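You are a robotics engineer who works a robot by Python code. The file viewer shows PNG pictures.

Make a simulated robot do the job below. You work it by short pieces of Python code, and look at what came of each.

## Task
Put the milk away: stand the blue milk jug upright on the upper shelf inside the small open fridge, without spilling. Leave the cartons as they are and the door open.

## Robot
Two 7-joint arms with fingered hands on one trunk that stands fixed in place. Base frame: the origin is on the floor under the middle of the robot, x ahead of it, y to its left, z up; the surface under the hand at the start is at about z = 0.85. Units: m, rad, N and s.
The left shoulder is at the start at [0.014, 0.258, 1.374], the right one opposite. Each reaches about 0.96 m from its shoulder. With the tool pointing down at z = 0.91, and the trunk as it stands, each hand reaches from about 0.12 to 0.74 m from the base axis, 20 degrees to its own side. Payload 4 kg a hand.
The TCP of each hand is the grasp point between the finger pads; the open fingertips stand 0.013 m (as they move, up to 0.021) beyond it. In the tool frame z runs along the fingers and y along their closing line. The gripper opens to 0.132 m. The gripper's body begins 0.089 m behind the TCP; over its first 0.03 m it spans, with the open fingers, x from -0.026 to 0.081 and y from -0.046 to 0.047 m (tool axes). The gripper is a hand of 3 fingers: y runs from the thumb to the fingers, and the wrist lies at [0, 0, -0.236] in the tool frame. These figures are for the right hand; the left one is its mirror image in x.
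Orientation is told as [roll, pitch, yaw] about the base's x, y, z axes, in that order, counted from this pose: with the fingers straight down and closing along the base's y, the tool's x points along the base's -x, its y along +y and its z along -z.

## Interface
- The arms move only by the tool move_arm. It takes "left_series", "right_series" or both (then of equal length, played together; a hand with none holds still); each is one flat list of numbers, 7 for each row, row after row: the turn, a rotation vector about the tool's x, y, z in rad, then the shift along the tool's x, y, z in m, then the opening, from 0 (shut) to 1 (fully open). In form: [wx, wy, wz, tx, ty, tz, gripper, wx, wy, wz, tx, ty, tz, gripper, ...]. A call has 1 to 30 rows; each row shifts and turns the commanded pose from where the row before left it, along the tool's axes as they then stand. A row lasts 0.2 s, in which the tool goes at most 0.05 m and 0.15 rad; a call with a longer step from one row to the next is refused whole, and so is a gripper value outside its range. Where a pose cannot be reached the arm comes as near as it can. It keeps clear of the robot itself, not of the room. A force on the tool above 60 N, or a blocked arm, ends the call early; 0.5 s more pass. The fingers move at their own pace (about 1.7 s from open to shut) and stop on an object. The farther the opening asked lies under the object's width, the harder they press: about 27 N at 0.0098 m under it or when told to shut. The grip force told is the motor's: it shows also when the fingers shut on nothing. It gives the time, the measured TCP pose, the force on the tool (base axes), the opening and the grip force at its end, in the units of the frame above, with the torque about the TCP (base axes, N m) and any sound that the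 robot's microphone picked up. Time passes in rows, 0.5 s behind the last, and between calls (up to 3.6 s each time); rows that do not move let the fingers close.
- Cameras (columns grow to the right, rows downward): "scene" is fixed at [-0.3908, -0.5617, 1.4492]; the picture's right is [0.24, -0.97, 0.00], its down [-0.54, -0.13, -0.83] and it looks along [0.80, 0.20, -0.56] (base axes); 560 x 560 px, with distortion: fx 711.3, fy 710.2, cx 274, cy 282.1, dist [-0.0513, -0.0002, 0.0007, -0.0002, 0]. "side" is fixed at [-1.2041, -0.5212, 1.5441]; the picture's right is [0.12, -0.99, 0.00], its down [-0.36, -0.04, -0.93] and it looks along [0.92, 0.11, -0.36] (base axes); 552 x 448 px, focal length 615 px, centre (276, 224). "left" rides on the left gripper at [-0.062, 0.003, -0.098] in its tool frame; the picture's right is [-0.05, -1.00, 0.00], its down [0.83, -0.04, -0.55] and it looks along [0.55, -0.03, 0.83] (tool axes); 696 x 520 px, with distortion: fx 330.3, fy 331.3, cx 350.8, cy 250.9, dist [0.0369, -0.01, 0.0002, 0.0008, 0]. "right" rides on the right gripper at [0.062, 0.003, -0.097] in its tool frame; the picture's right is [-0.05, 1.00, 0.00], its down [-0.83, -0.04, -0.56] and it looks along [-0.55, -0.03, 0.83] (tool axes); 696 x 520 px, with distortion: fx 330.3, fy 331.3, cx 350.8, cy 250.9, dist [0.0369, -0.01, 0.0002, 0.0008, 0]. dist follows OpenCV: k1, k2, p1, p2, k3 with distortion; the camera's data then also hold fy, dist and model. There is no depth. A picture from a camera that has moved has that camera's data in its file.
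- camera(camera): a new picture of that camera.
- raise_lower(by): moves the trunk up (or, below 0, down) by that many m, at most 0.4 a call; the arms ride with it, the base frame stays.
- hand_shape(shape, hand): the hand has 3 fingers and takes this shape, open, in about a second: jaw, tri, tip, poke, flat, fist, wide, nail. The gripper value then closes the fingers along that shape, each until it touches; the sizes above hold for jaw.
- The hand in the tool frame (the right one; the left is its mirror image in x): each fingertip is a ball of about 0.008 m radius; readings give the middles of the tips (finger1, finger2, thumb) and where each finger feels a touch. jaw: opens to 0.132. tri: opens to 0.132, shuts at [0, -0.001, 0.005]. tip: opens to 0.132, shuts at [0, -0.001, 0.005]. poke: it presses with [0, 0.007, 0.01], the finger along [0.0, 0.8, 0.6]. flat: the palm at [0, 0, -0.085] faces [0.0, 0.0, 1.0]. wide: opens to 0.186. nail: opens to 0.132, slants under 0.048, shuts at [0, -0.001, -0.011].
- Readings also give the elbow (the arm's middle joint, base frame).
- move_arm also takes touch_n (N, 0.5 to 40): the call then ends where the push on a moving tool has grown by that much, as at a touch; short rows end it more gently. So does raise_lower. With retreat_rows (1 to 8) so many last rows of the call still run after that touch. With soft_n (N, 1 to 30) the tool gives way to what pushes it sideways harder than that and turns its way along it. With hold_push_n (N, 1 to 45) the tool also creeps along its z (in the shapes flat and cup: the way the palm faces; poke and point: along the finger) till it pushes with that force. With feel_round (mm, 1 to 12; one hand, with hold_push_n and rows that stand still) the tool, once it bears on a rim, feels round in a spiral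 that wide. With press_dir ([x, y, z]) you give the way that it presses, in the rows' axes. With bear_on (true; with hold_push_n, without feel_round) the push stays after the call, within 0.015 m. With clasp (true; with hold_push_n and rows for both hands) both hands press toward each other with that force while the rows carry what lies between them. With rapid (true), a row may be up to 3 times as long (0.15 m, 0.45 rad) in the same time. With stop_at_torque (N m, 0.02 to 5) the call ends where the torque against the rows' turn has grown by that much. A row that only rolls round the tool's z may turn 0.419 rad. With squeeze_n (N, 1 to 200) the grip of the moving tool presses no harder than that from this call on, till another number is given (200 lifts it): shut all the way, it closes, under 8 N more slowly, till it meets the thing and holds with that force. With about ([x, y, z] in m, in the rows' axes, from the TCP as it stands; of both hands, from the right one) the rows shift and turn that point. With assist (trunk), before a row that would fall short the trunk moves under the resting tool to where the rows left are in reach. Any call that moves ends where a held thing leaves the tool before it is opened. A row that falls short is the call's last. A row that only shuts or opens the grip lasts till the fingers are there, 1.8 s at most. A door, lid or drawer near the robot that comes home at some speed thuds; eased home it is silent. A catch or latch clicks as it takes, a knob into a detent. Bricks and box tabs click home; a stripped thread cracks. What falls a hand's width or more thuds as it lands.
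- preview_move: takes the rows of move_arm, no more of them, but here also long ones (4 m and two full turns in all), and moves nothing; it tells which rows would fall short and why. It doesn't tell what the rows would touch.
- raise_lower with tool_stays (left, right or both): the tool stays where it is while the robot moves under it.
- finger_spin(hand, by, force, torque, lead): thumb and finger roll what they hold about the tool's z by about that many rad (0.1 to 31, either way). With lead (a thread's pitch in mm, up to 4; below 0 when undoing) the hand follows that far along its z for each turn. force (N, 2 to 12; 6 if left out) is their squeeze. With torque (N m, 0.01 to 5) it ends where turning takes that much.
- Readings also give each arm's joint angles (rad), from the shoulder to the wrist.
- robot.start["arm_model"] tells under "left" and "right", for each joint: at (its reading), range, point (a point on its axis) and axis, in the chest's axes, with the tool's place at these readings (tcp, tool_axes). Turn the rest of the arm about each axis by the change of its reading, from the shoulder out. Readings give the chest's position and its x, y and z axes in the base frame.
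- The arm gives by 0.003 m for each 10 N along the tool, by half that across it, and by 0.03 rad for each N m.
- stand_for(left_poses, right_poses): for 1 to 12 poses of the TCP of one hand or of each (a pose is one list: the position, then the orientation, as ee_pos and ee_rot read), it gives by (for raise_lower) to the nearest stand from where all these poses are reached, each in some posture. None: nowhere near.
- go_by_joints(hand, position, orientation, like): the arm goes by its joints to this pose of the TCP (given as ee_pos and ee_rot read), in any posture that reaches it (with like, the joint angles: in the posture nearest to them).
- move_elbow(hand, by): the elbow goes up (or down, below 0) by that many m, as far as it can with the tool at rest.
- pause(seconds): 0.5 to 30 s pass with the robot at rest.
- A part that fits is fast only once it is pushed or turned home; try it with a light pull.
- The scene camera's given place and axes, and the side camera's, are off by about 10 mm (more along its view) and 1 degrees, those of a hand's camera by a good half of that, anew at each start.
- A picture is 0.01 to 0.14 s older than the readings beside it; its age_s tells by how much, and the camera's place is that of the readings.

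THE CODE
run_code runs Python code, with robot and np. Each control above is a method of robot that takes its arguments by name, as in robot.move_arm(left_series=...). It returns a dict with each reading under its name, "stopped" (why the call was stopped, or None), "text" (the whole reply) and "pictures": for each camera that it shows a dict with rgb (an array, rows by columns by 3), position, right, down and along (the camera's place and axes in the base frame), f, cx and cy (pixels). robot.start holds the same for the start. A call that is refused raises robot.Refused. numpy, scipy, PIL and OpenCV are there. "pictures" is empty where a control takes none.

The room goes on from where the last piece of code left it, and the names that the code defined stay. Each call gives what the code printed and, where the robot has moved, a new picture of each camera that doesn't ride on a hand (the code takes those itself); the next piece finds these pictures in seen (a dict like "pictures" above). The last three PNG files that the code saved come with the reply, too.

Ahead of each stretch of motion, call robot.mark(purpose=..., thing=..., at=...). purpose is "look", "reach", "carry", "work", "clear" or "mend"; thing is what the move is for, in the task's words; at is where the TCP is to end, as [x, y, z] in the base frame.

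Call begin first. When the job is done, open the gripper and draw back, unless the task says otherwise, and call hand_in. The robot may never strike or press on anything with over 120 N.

Request:
begin()

```text
The code runs in /workdir/runs/start0.
t: 0.0
left_ee_pos: [0.5317, 0.2575, 0.9832]
left_ee_rot: [0.001, 0.003, -0.001]
left_contact_force: [-0.7, 0.5, 0.4]
left_wrist_torque: [0.01, 0.02, -0.01]
left_opening: 0.1317
left_finger_force: 0.0
left_shape: jaw
left_fingertips: [[-0.0129, 0.0743, 0.005], [0.0115, 0.0743, 0.0049], [0.0006, -0.075, 0.0041]]
left_joint angles: [0.501, 0.426, -0.511, 1.747, 0.63, -1.948, 2.154]
left_elbow: [0.1866, 0.384, 1.1087]
right_ee_pos: [0.3912, -0.4956, 1.114]
right_ee_rot: [0.001, 0.001, 0.0]
right_contact_force: [0.1, -0.5, -1.2]
right_wrist_torque: [-0.01, 0.03, -0.04]
right_opening: 0.1319
right_finger_force: 0.2
right_shape: jaw
right_fingertips: [[0.0123, 0.074, 0.0055], [-0.0114, 0.074, 0.0053], [0.0005, -0.0745, 0.004]]
right_joint angles: [0.024, 1.873, -0.288, 1.82, -1.332, 1.239, 1.735]
right_elbow: [0.0414, -0.5859, 1.4649]
trunk travel left (down, up): [-0.398, 0.063]
chest position: [-0.024, -0.0009, 1.3737]
chest axes: [[0.9999, 0.0002, -0.0137], [-0.0002, 1.0, 0.0013], [0.0137, -0.0013, 0.9999]]
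at 0 s; pictures: scene, side
```

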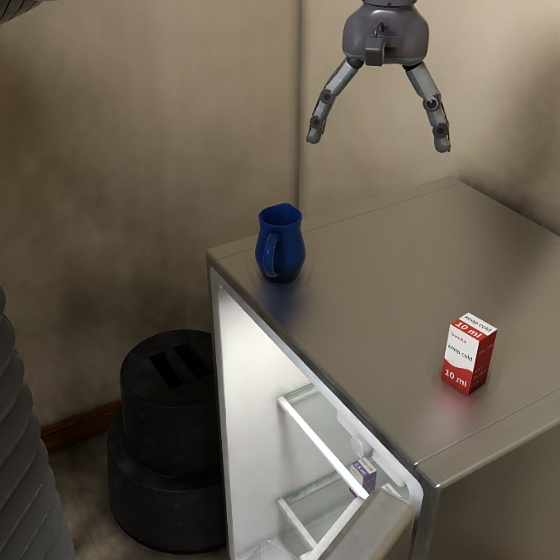

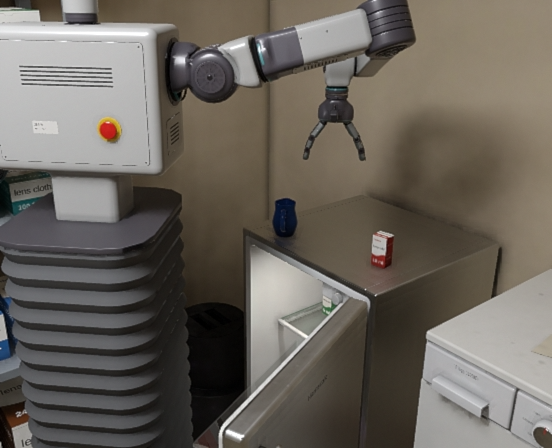

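```python
import numpy as np, cv2
from PIL import Image
print(robot.start.keys())
print(robot.start['arm_model'])
P={}
for c in ['left','right','scene','side']:
    r=robot.camera(camera=c)
    P[c]=r['pictures'][c]
    print(c,{k:v for k,v in P[c].items() if k!='rgb'})
Image.fromarray(P['left']['rgb']).save('l.png')
Image.fromarray(P['right']['rgb']).save('r.png')
Image.fromarray(P['scene']['rgb']).resize((1400,1400),Image.LANCZOS).save('s.png')
```

```text
dict_keys(['stopped', 'text', 't', 'left_ee_pos', 'left_ee_rot', 'left_contact_force', 'left_wrist_torque', 'left_opening', 'left_finger_force', 'left_shape', 'left_fingertips', 'left_joint angles', 'left_elbow', 'right_ee_pos', 'right_ee_rot', 'right_contact_force', 'right_wrist_torque', 'right_opening', 'right_finger_force', 'right_shape', 'right_fingertips', 'right_joint angles', 'right_elbow', 'trunk travel left (down, up)', 'chest position', 'chest axes', 'pictures', 'arm_model'])
{'left': {'at': [0.50143, 0.42569, -0.51191, 1.7469, 0.63041, -1.94779, 2.15374], 'range': [[-1.15192, 2.96706], [-0.40143, 2.56563], [-2.56563, 2.56563], [0.03491, 2.51327], [-2.86234, 2.86234], [-2.00713, 2.00713], [-3.00197, 3.00197]], 'point': [[0.037, 0.1864, 0.0006], [0.037, 0.2599, 0.0005], [0.0818, 0.3019, -0.0808], [0.2134, 0.3857, -0.2629], [0.3237, 0.3352, -0.241], [0.5547, 0.2601, -0.1443], [0.5555, 0.26, -0.1993]], 'axis': [[0.0, -1.0, 0.0013], [0.8759, 0.0006, 0.4825], [-0.4395, -0.4119, 0.7983], [-0.2554, -0.7947, -0.5506], [-0.7709, 0.5112, -0.3801], [-0.5503, -0.8349, -0.0068], [-0.0145, 0.0015, 0.9999]], 'slides': [False, False, False, False, False, False, False], 'tcp': [0.5582, 0.2598, -0.3806], 'tool_axes': [[-0.9999, -0.0002, -0.0145], [-0.0002, 1.0, -0.0015], [0.0145, -0.0015, -0.9999]]}, 'right': {'at': [0.02513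, 1.87274, -0.28815, 1.82108, -1.33204, 1.23988, 1.73521], 'range': [[-1.15192, 2.96706], [-0.40143, 2.56563], [-2.56563, 2.56563], [0.03491, 2.51327], [-2.86234, 2.86234], [-2.00713, 2.00713], [-3.00197, 3.00197]], 'point': [[0.037, -0.1829, 0.0011], [0.037, -0.2564, 0.0012], [0.0362, -0.3537, 0.0316], [0.0647, -0.5833, 0.0949], [0.1838, -0.5947, 0.065], [0.4106, -0.4914, -0.0141], [0.4114, -0.4915, -0.0691]], 'axis': [[0.0, -1.0, 0.0013], [-0.9996, 0.0, -0.0272], [-0.0081, -0.9544, 0.2985], [0.2591, 0.2863, 0.9224], [0.9378, 0.1541, -0.3112], [-0.1635, 0.9865, -0.004], [0.0148, -0.0016, -0.9999]], 'slides': [False, False, False, False, False, False, False], 'tcp': [0.4141, -0.4918, -0.2504], 'tool_axes': [[-0.9999, 0.0002, -0.0148], [0.0002, 1.0, -0.0016], [0.0148, -0.0016, -0.9999]]}}
left {'position': array([0.5948, 0.2599, 1.0804]), 'right': array([ 0.0518, -0.9986, -0.002 ]), 'down': array([-0.8304, -0.0442,  0.5555]), 'along': array([-0.5548, -0.0271, -0.8315]), 'f': 330.3, 'cx': 350.8, 'cy': 250.9, 'fy': 331.3, 'dist': array([ 0.0369, -0.01  ,  0.0002,  0.0008,  0.    ]), 'model': 'radial', 'age_s': 0.029}
right {'position': array([ 0.3283, -0.49  ,  1.2119]), 'right': array([ 5.120e-02,  9.987e-01, -9.000e-04]), 'down': array([ 0.8318, -0.0422,  0.5535]), 'along': array([ 0.5526, -0.0291, -0.8329]), 'f': 330.3, 'cx': 350.8, 'cy': 250.9, 'fy': 331.3, 'dist': array([ 0.0369, -0.01  ,  0.0002,  0.0008,  0.    ]), 'model': 'radial', 'age_s': 0.039}
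scene {'position': array([-0.3908, -0.5617,  1.4492]), 'right': array([ 0.24  , -0.9708,  0.    ]), 'down': array([-0.5437, -0.1344, -0.8285]), 'along': array([ 0.8042,  0.1989, -0.56  ]), 'f': 711.3, 'cx': 274.0, 'cy': 282.1, 'fy': 710.2, 'dist': array([-0.0513, -0.0002,  0.0007, -0.0002,  0.    ]), 'model': 'radial', 'age_s': 0.109}
side {'position': array([-1.2041, -0.5212,  1.5441]), 'right': array([ 0.1206, -0.9927,  0.    ]), 'down': array([-0.3624, -0.044 , -0.931 ]), 'along': array([ 0.9242,  0.1123, -0.365 ]), 'f': 615.4, 'cx': 276.0, 'cy': 224.0, 'age_s': 0.07}
at 0 s; pictures: l.png, r.png, s.png
```

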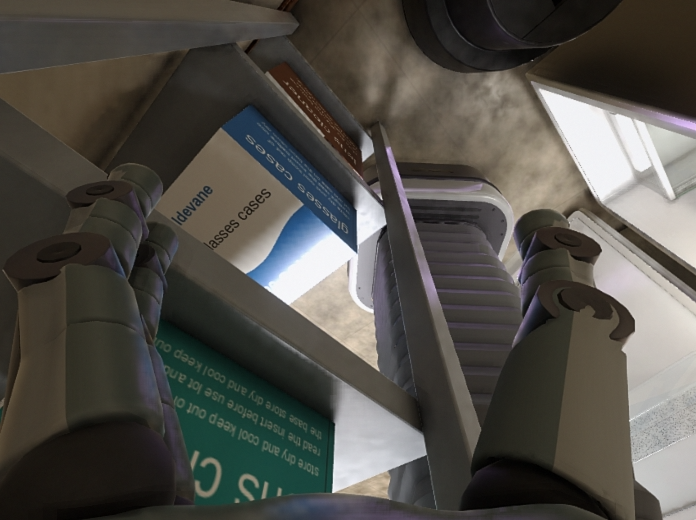

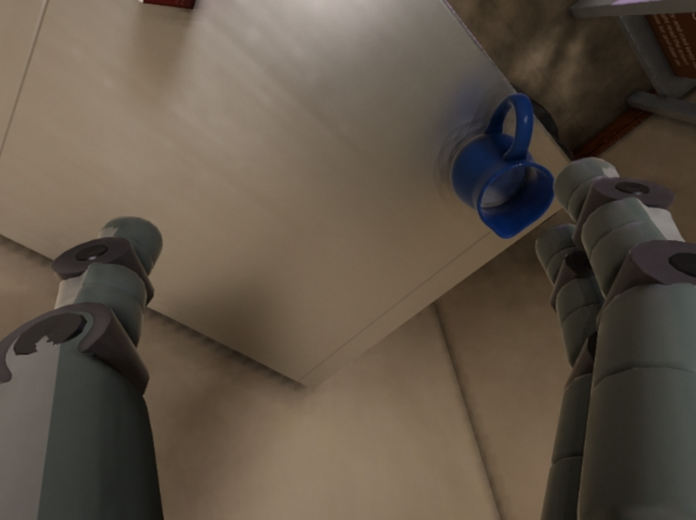

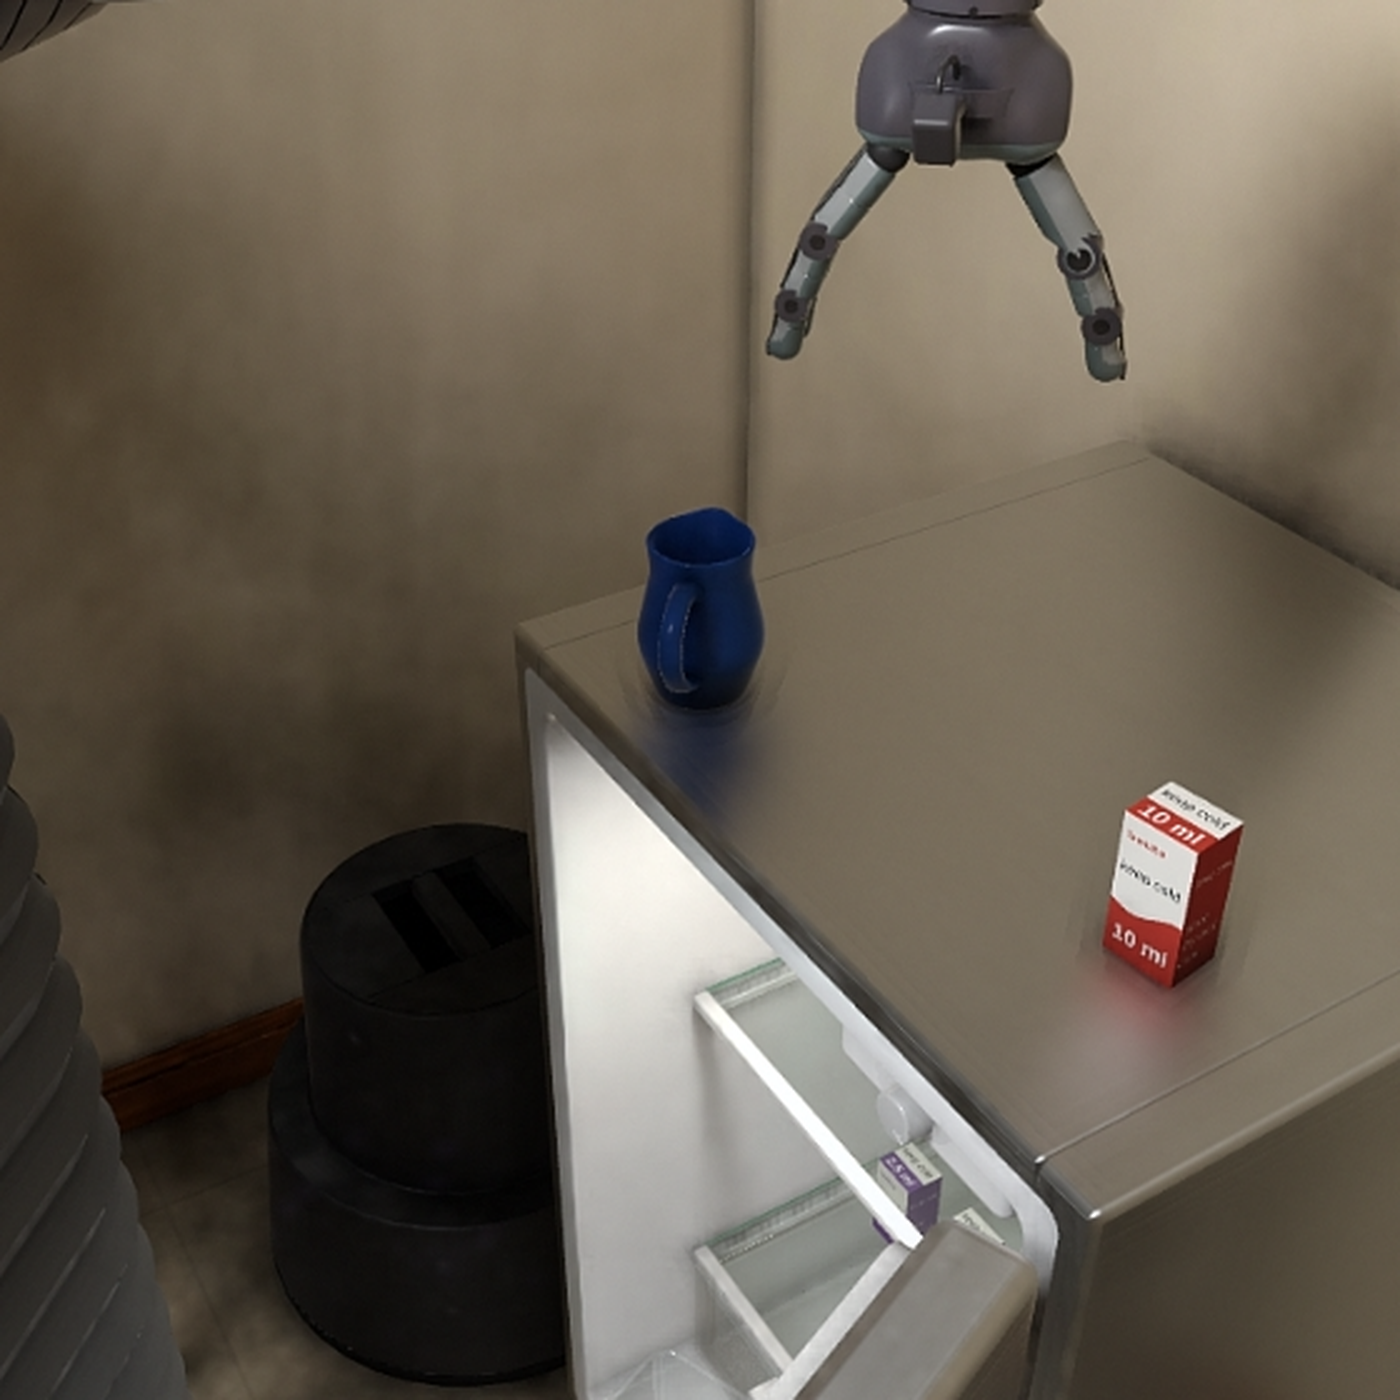

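```python
def crop(img,box,s,name,grid=10,gamma=1.0):
    x0,y0,x1,y1=box
    im=img[y0:y1,x0:x1]
    if gamma!=1: im=(255*(im/255.)**gamma).astype(np.uint8)
    im=cv2.resize(im,None,fx=s,fy=s,interpolation=cv2.INTER_CUBIC)
    if grid:
        for x in range((x0//grid+1)*grid,x1,grid):
            X=int((x-x0+0.5)*s); cv2.line(im,(X,0),(X,8),(255,255,0),1)
            if x%(2*grid)==0: cv2.putText(im,str(x),(X-12,20),0,0.4,(255,255,0),1)
        for y in range((y0//grid+1)*grid,y1,grid):
            Y=int((y-y0+0.5)*s); cv2.line(im,(0,Y),(8,Y),(255,255,0),1)
            if y%(2*grid)==0: cv2.putText(im,str(y),(10,Y+4),0,0.4,(255,255,0),1)
    Image.fromarray(im).save(name)
    return im
def avg(c,n=8):
    ps=[robot.camera(camera=c)['pictures'][c] for i in range(n)]
    p=dict(ps[-1]); p['rgb']=np.mean([q['rgb'] for q in ps],0).round().astype(np.uint8); return p
for c in P: P[c]=avg(c,4)
P0=dict(P)
crop(P['side']['rgb'],(200,170,520,448),4,'a.png',gamma=0.8)
crop(P['scene']['rgb'],(190,330,460,560),5,'b.png')
crop(P['left']['rgb'],(480,0,696,520),3,'c.png')
```

```text
at 0 s; pictures: a.png, b.png, c.png
```

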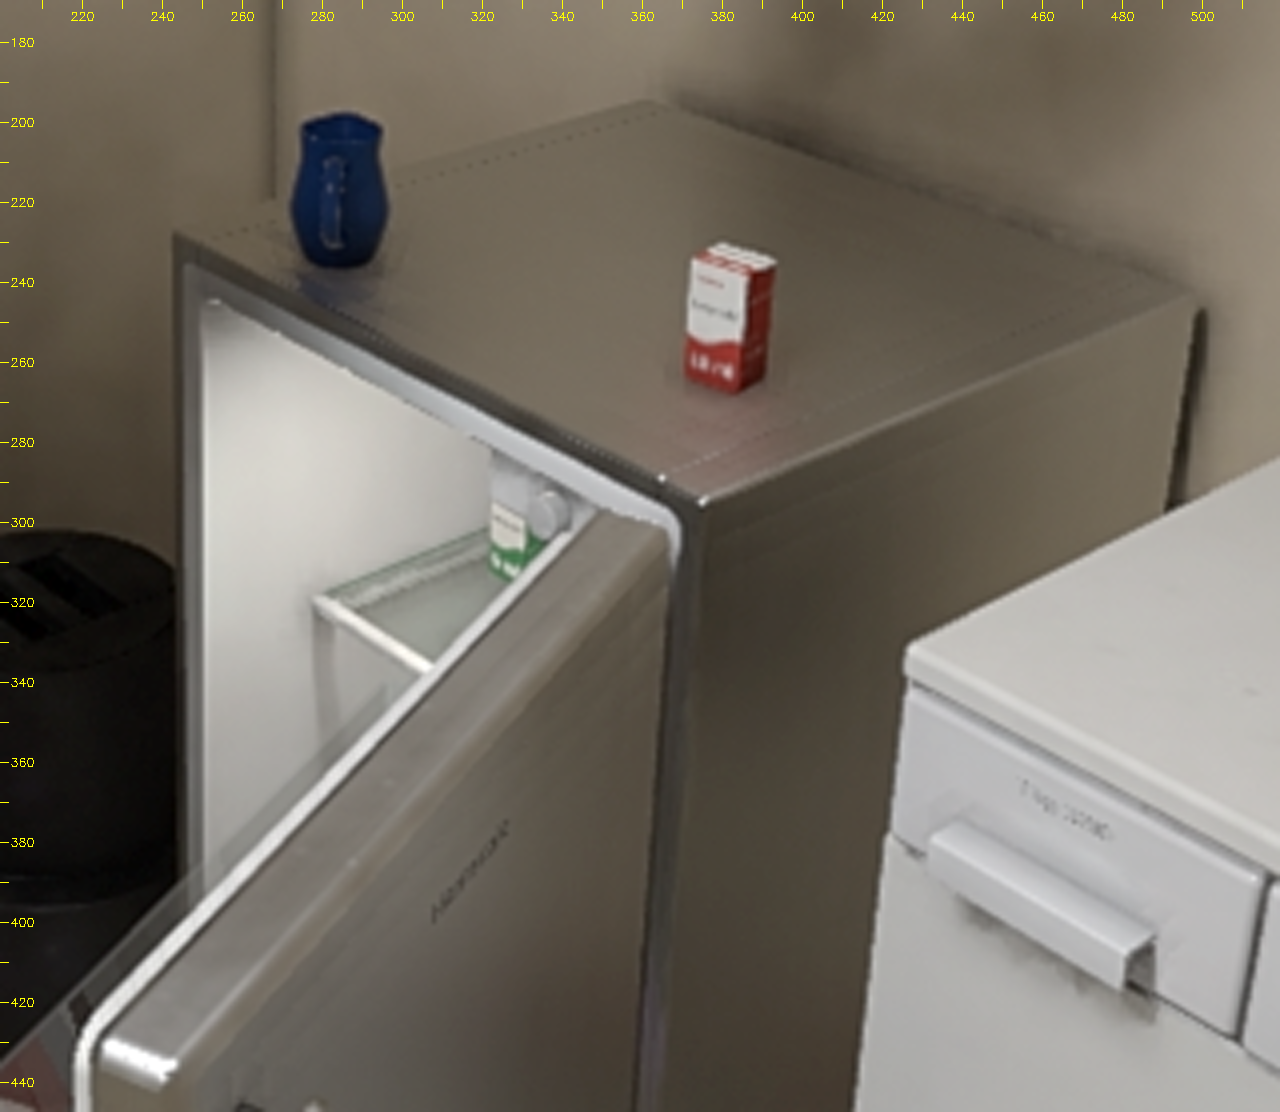

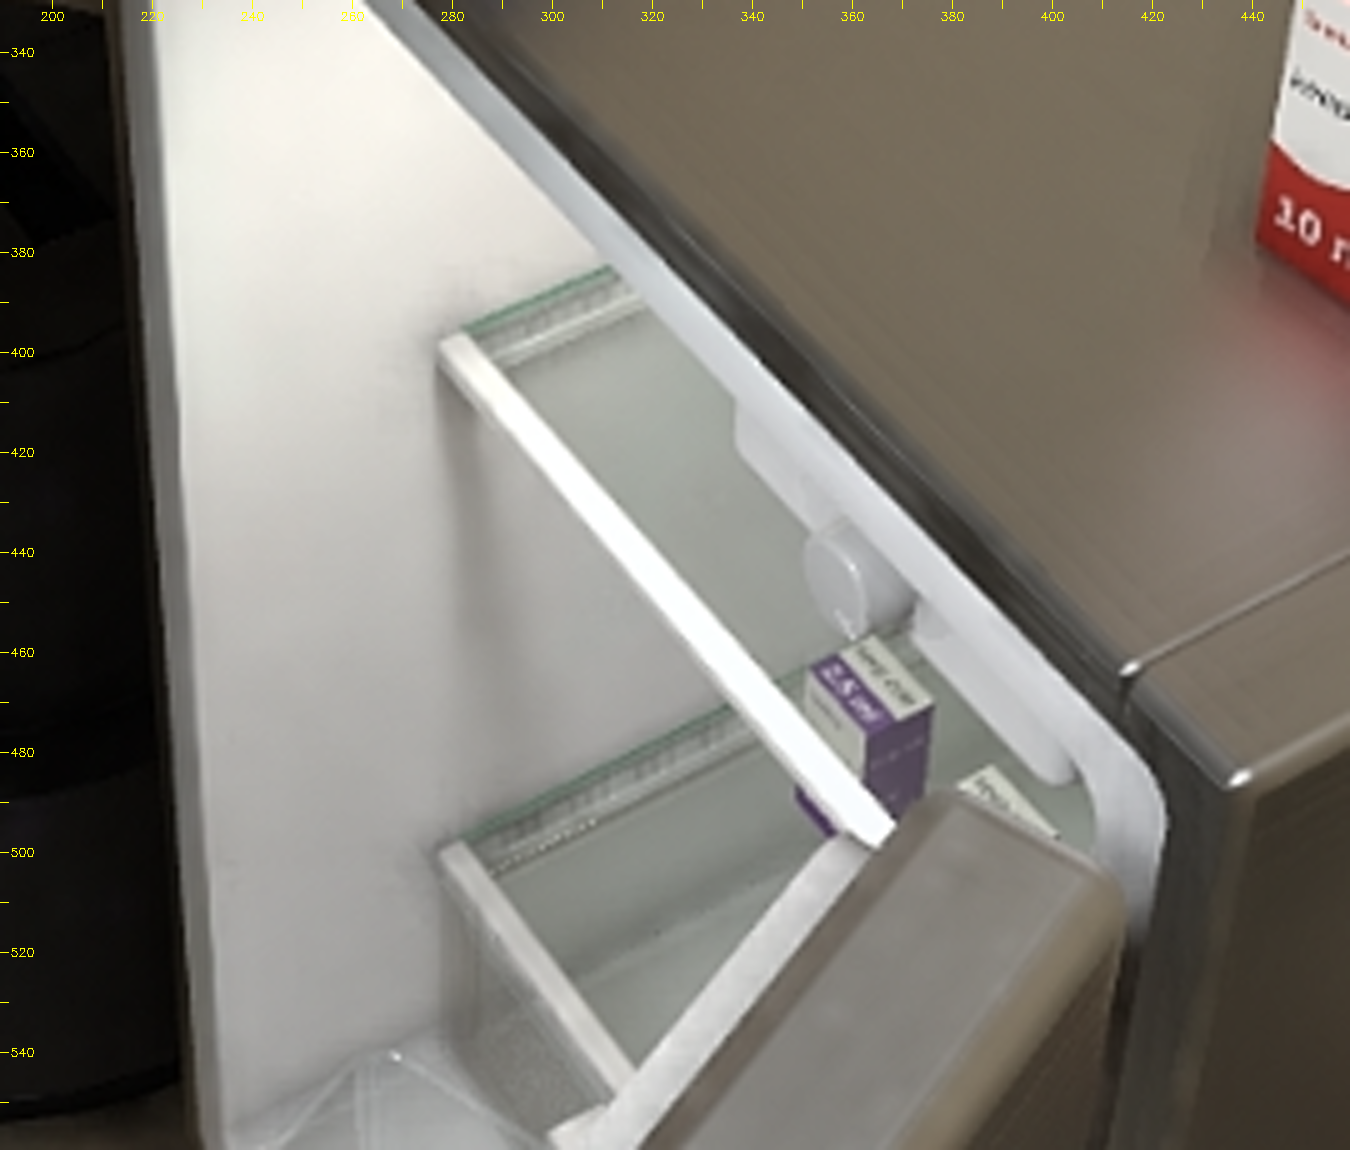

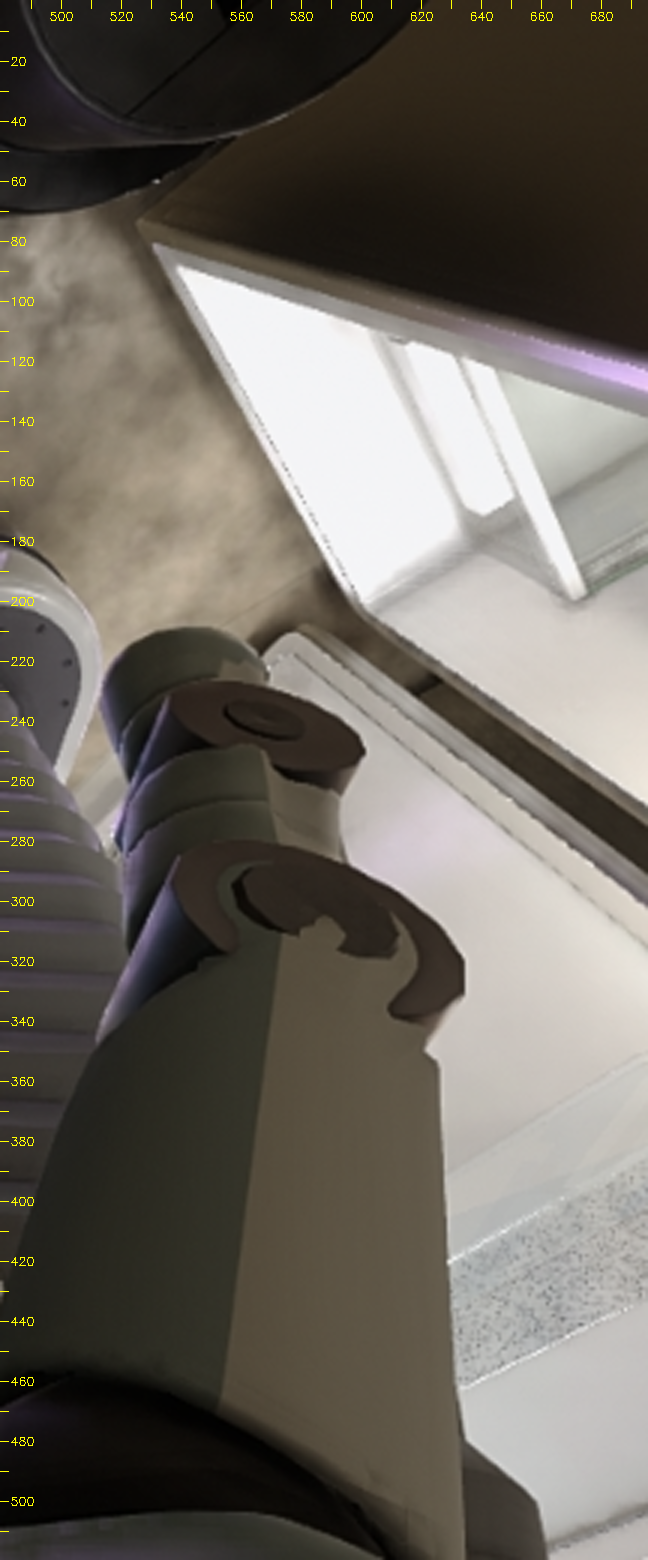

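```python
def K_(p): return np.array([[p['f'],0,p['cx']],[0,p.get('fy',p['f']),p['cy']],[0,0,1.]])
def Rc(p): return np.array([p['right'],p['down'],p['along']],float)
def ray(p,uv):
    d=p.get('dist',None); d=np.zeros(5) if d is None else np.array(d,float)
    n=cv2.undistortPoints(np.array([[uv]],float),K_(p),d).ravel()
    v=Rc(p).T@np.array([n[0],n[1],1]); return np.array(p['position'],float),v/np.linalg.norm(v)
def proj(p,X):
    X=np.atleast_2d(X).astype(float); d=p.get('dist',None); d=np.zeros(5) if d is None else np.array(d,float)
    Xc=(X-p['position'])@Rc(p).T
    return cv2.projectPoints(Xc,np.zeros(3),np.zeros(3),K_(p),d)[0].reshape(-1,2)
def onz(p,uv,z):
    o,v=ray(p,uv); return o+v*(z-o[2])/v[2]
def tri(obs):
    A=np.zeros((3,3));b=np.zeros(3);rs=[ray(p,uv) for p,uv in obs]
    for o,v in rs:
        M=np.eye(3)-np.outer(v,v);A+=M;b+=M@o
    X=np.linalg.solve(A,b); return X,[float(np.round(np.linalg.norm(np.cross(X-o,v)),4)) for o,v in rs]
np.set_printoptions(precision=4,suppress=True)
S,D,Rr,L=P['scene'],P['side'],P['right'],P['left']
print('FL',tri([(S,(206,251)),(D,(243,228))]))
print('BL',tri([(S,(452,176)),(D,(363,194)),(Rr,(311,391))]))
print('FR',tri([(S,(437,486)),(D,(375,295))]))
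print('upper shelf FL',tri([(S,(278,398)),(D,(278,319))]))
for n,p,uv in [('FL',S,(206,251)),('FL',D,(243,228)),('BL',S,(452,176)),('BL',D,(363,194)),('BL',Rr,(311,391)),('FR',S,(437,486)),('FR',D,(375,295)),('BR',D,(500,244))]:
    print(n,onz(p,uv,0.85))
crop(P['scene']['rgb'],(240,190,330,300),10,'a.png',gamma=0.7)
crop(P['right']['rgb'],(430,80,590,250),7,'b.png',gamma=0.7)
crop(P['side']['rgb'],(260,190,310,245),16,'c.png',gamma=0.7)
```

```text
FL (array([ 0.5799, -0.201 ,  0.8194]), [0.0024, 0.0024])
BL (array([ 0.8521, -0.5861,  0.8656]), [0.0134, 0.0115, 0.004])
FR (array([ 0.148 , -0.6053,  0.836 ]), [0.0054, 0.0054])
upper shelf FL (array([ 0.6148, -0.3141,  0.4763]), [0.0075, 0.0075])
FL [ 0.5303 -0.2211  0.85  ]
FL [ 0.5082 -0.2121  0.85  ]
BL [ 0.9108 -0.5961  0.85  ]
BL [ 0.8784 -0.5774  0.85  ]
BL [ 0.8684 -0.5904  0.85  ]
FR [ 0.1358 -0.6096  0.85  ]
FR [ 0.1209 -0.5983  0.85  ]
BR [ 0.4753 -0.961   0.85  ]
at 0 s; pictures: a.png, b.png, c.png
```

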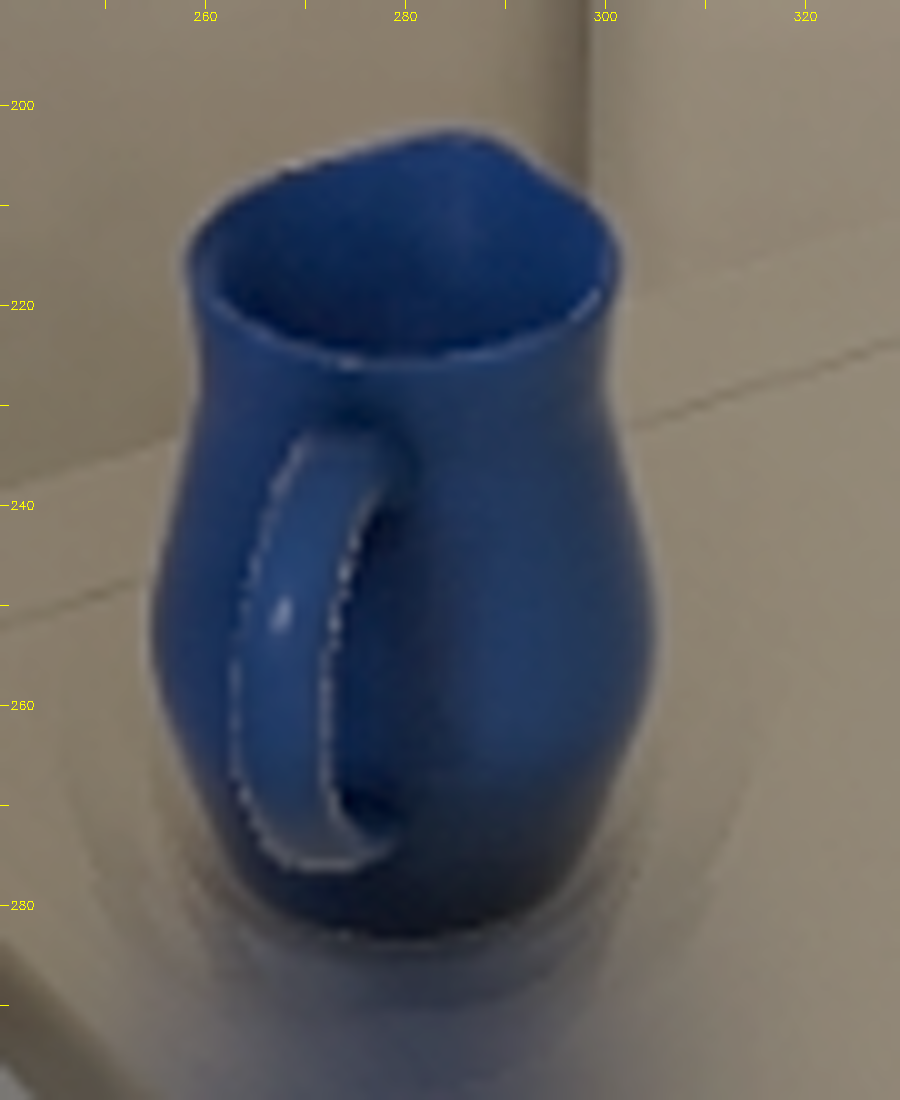

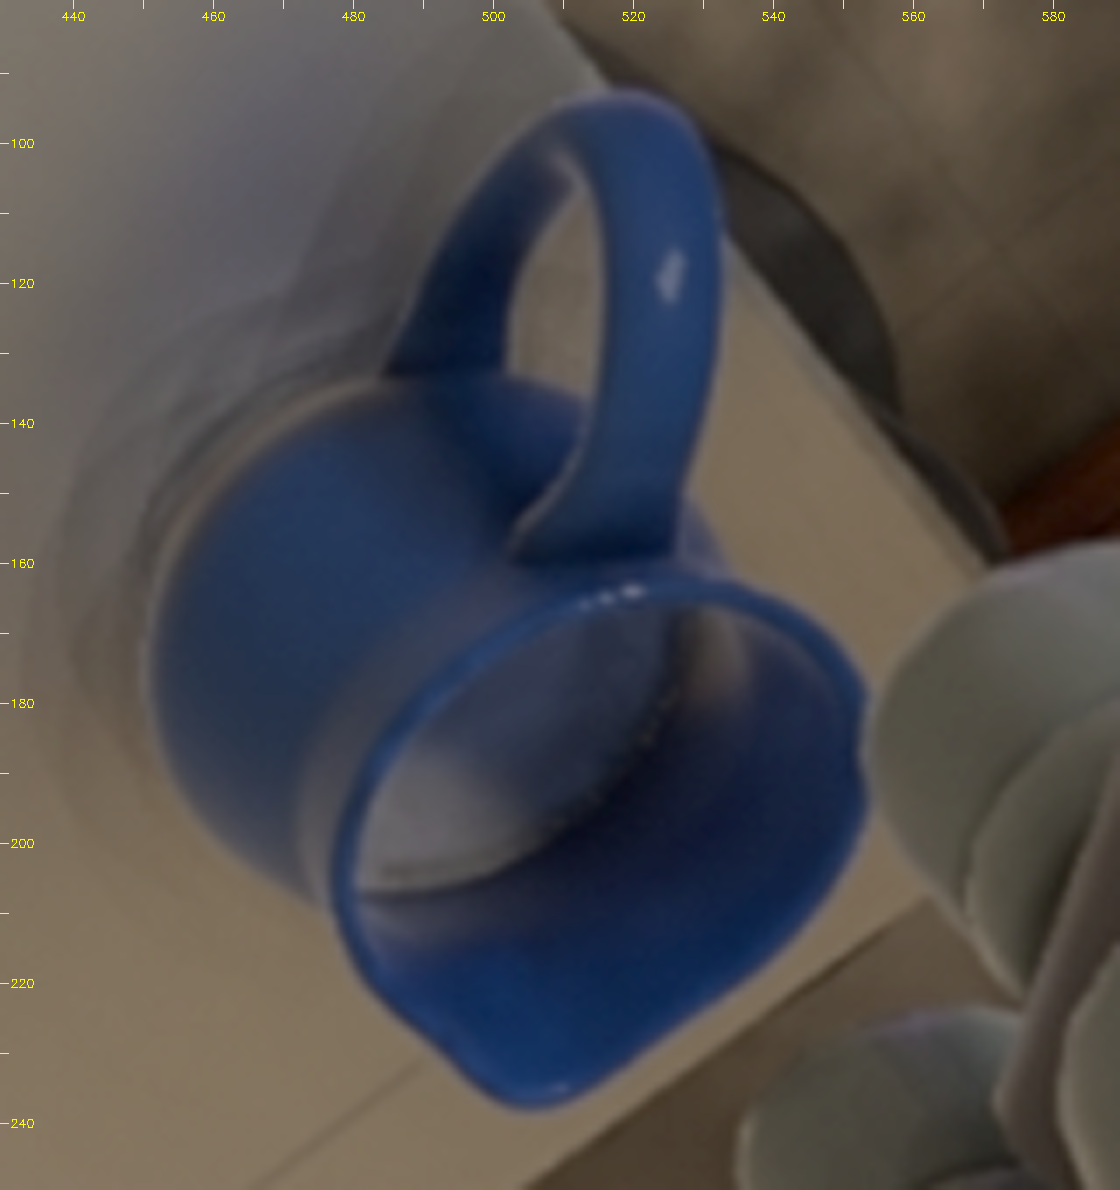

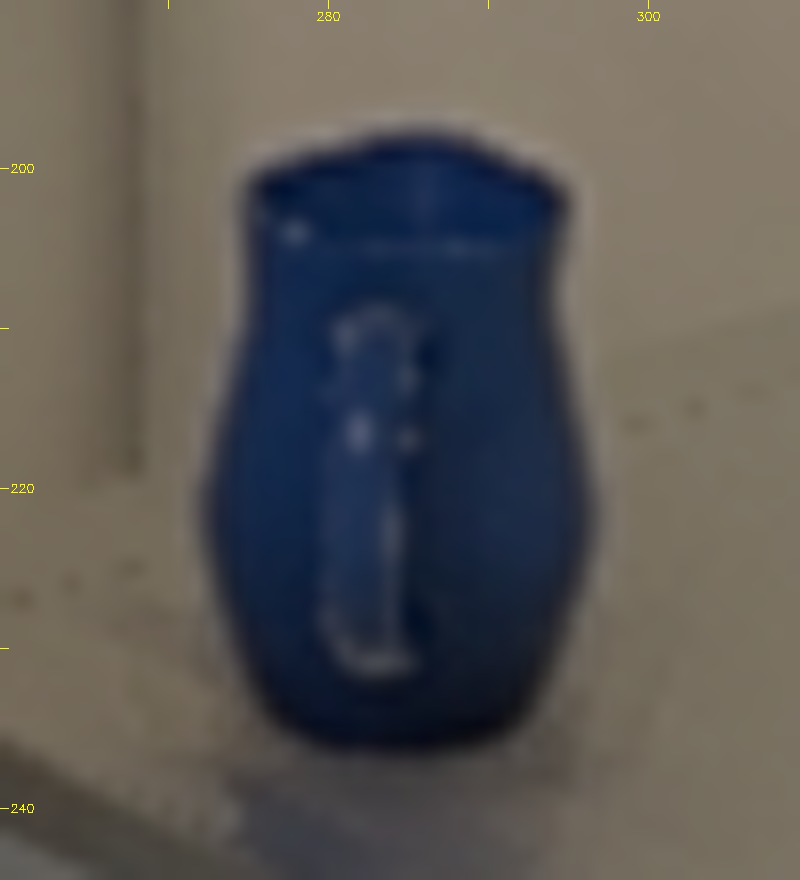

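```python
a=crop(S['rgb'],(290,80,470,200),7,'a.png',gamma=0.8)
b=crop(D['rgb'],(290,110,380,205),12,'b.png',gamma=0.8)
c=crop(S['rgb'],(190,230,270,310),12,'c.png',gamma=0.7)
from scipy.spatial.transform import Rotation as Rot
R0=np.diag([-1.,1,-1])
def Rtool(rpy): return Rot.from_euler('xyz',rpy).as_matrix()@R0
st=robot.start
Rt=Rtool(st['right_ee_rot']); tips=np.array(st['right_ee_pos'])+np.array(st['right_fingertips'])@Rt.T
print(tips); print(proj(S,tips),proj(D,tips),proj(Rr,tips))
```

```text
[[ 0.3789 -0.4216  1.1086]
 [ 0.4026 -0.4216  1.1088]
 [ 0.3907 -0.5701  1.1099]]
[[315.2701 150.8884]
 [319.0567 143.0521]
 [443.5914 158.6851]] [[310.6788 158.9626]
 [311.2841 156.566 ]
 [367.1137 159.0944]] [[563.3848 196.9403]
 [544.0709 255.8195]
 [140.289  247.7271]]
at 0 s; pictures: a.png, b.png, c.png
```

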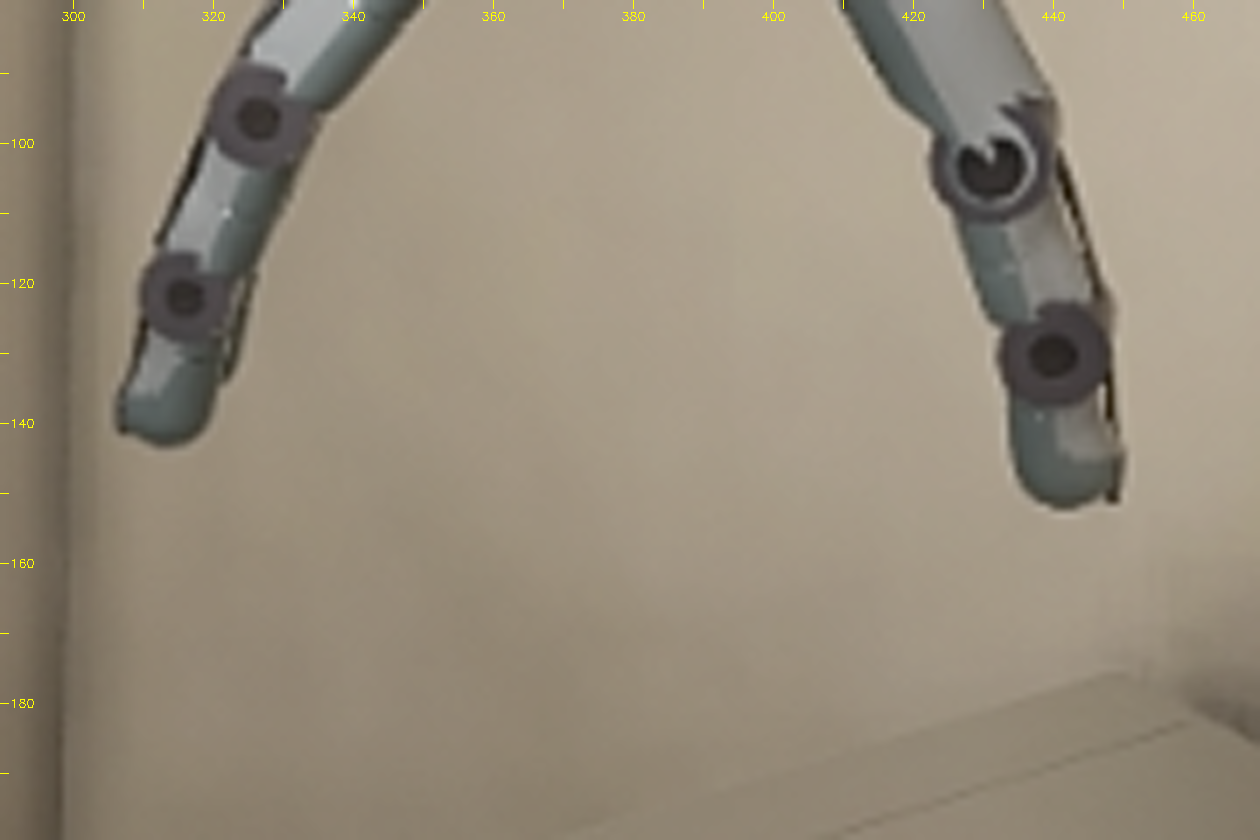

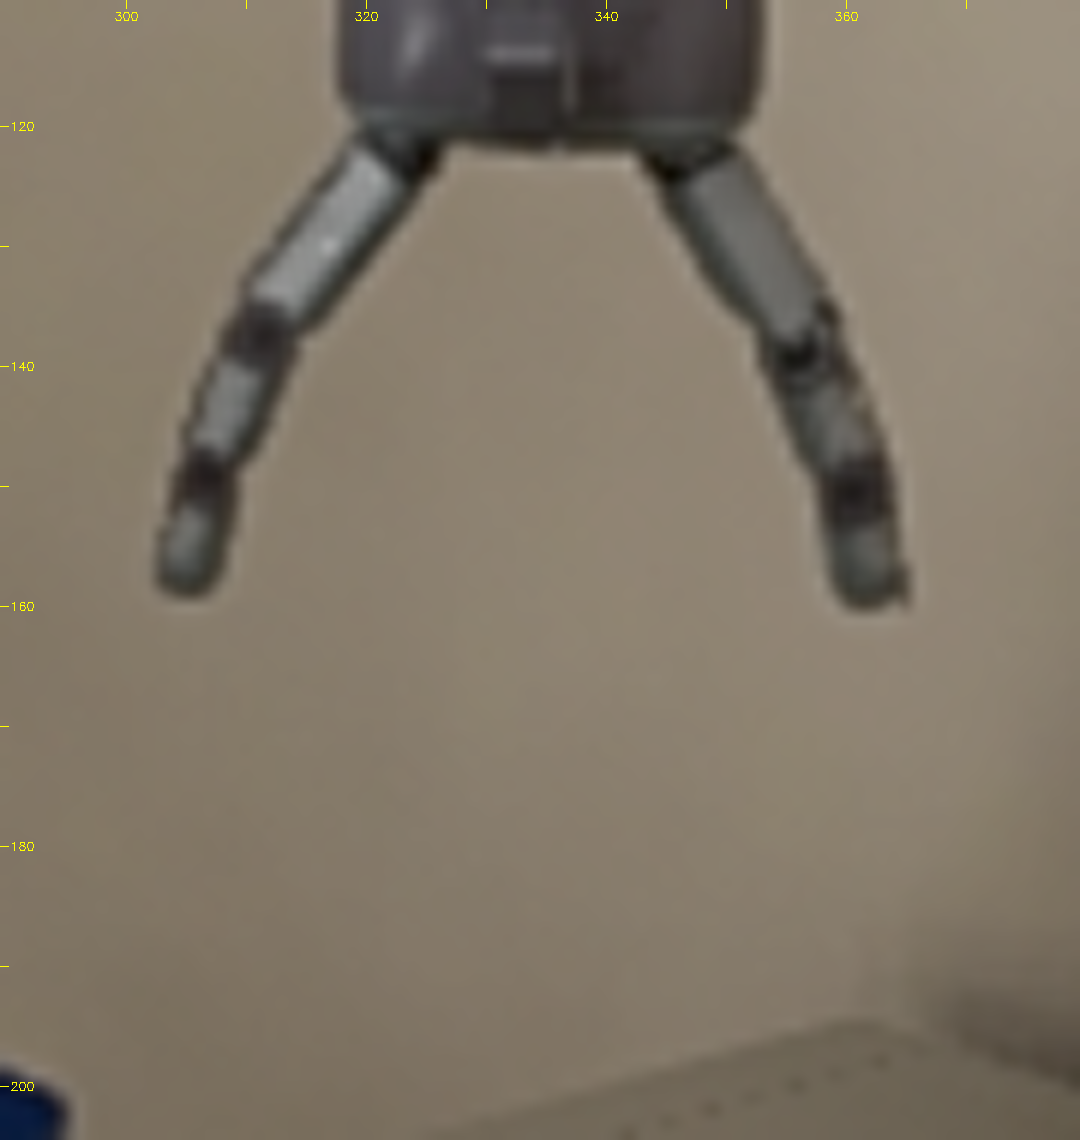

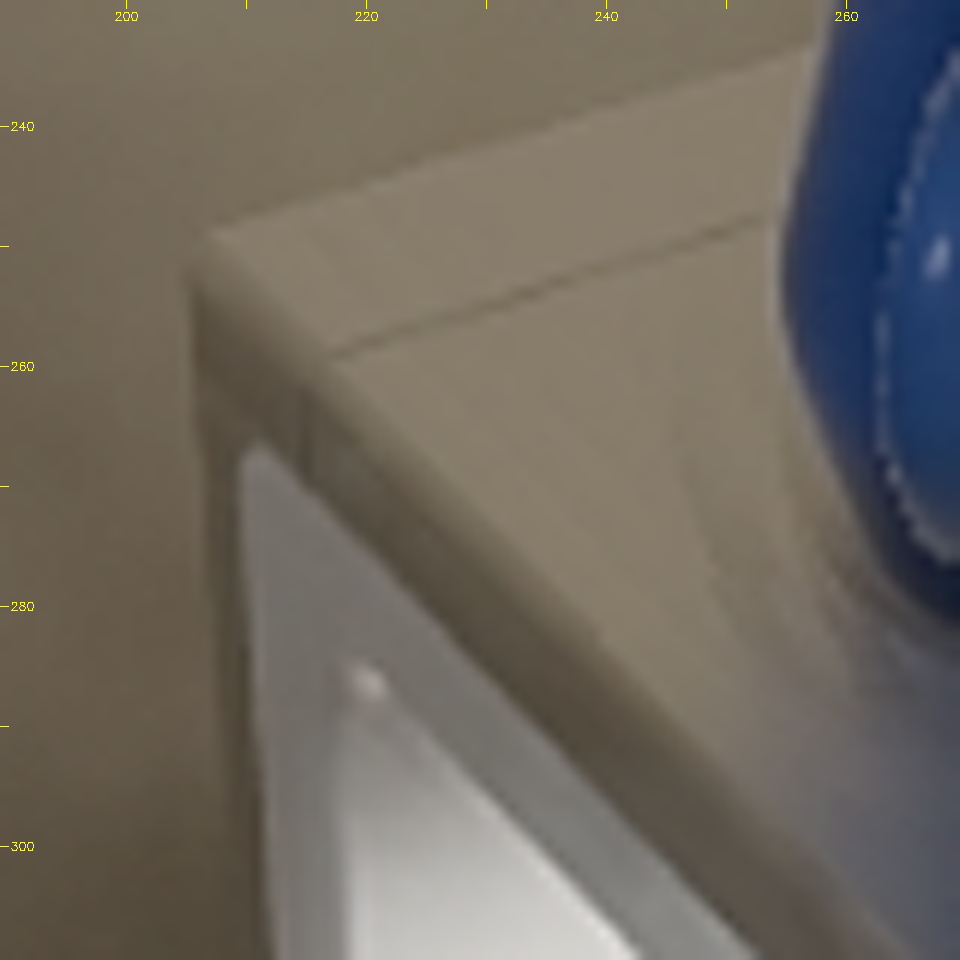

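```python
crop(S['rgb'],(400,300,520,510),6,'d.png',gamma=0.8)
crop(Rr['rgb'],(0,0,696,520),2,'e.png',gamma=0.7,grid=20)
crop(D['rgb'],(0,0,552,448),2.5,'f.png',gamma=0.7,grid=20)
```

```text
at 0 s; pictures: d.png, e.png, f.png
```

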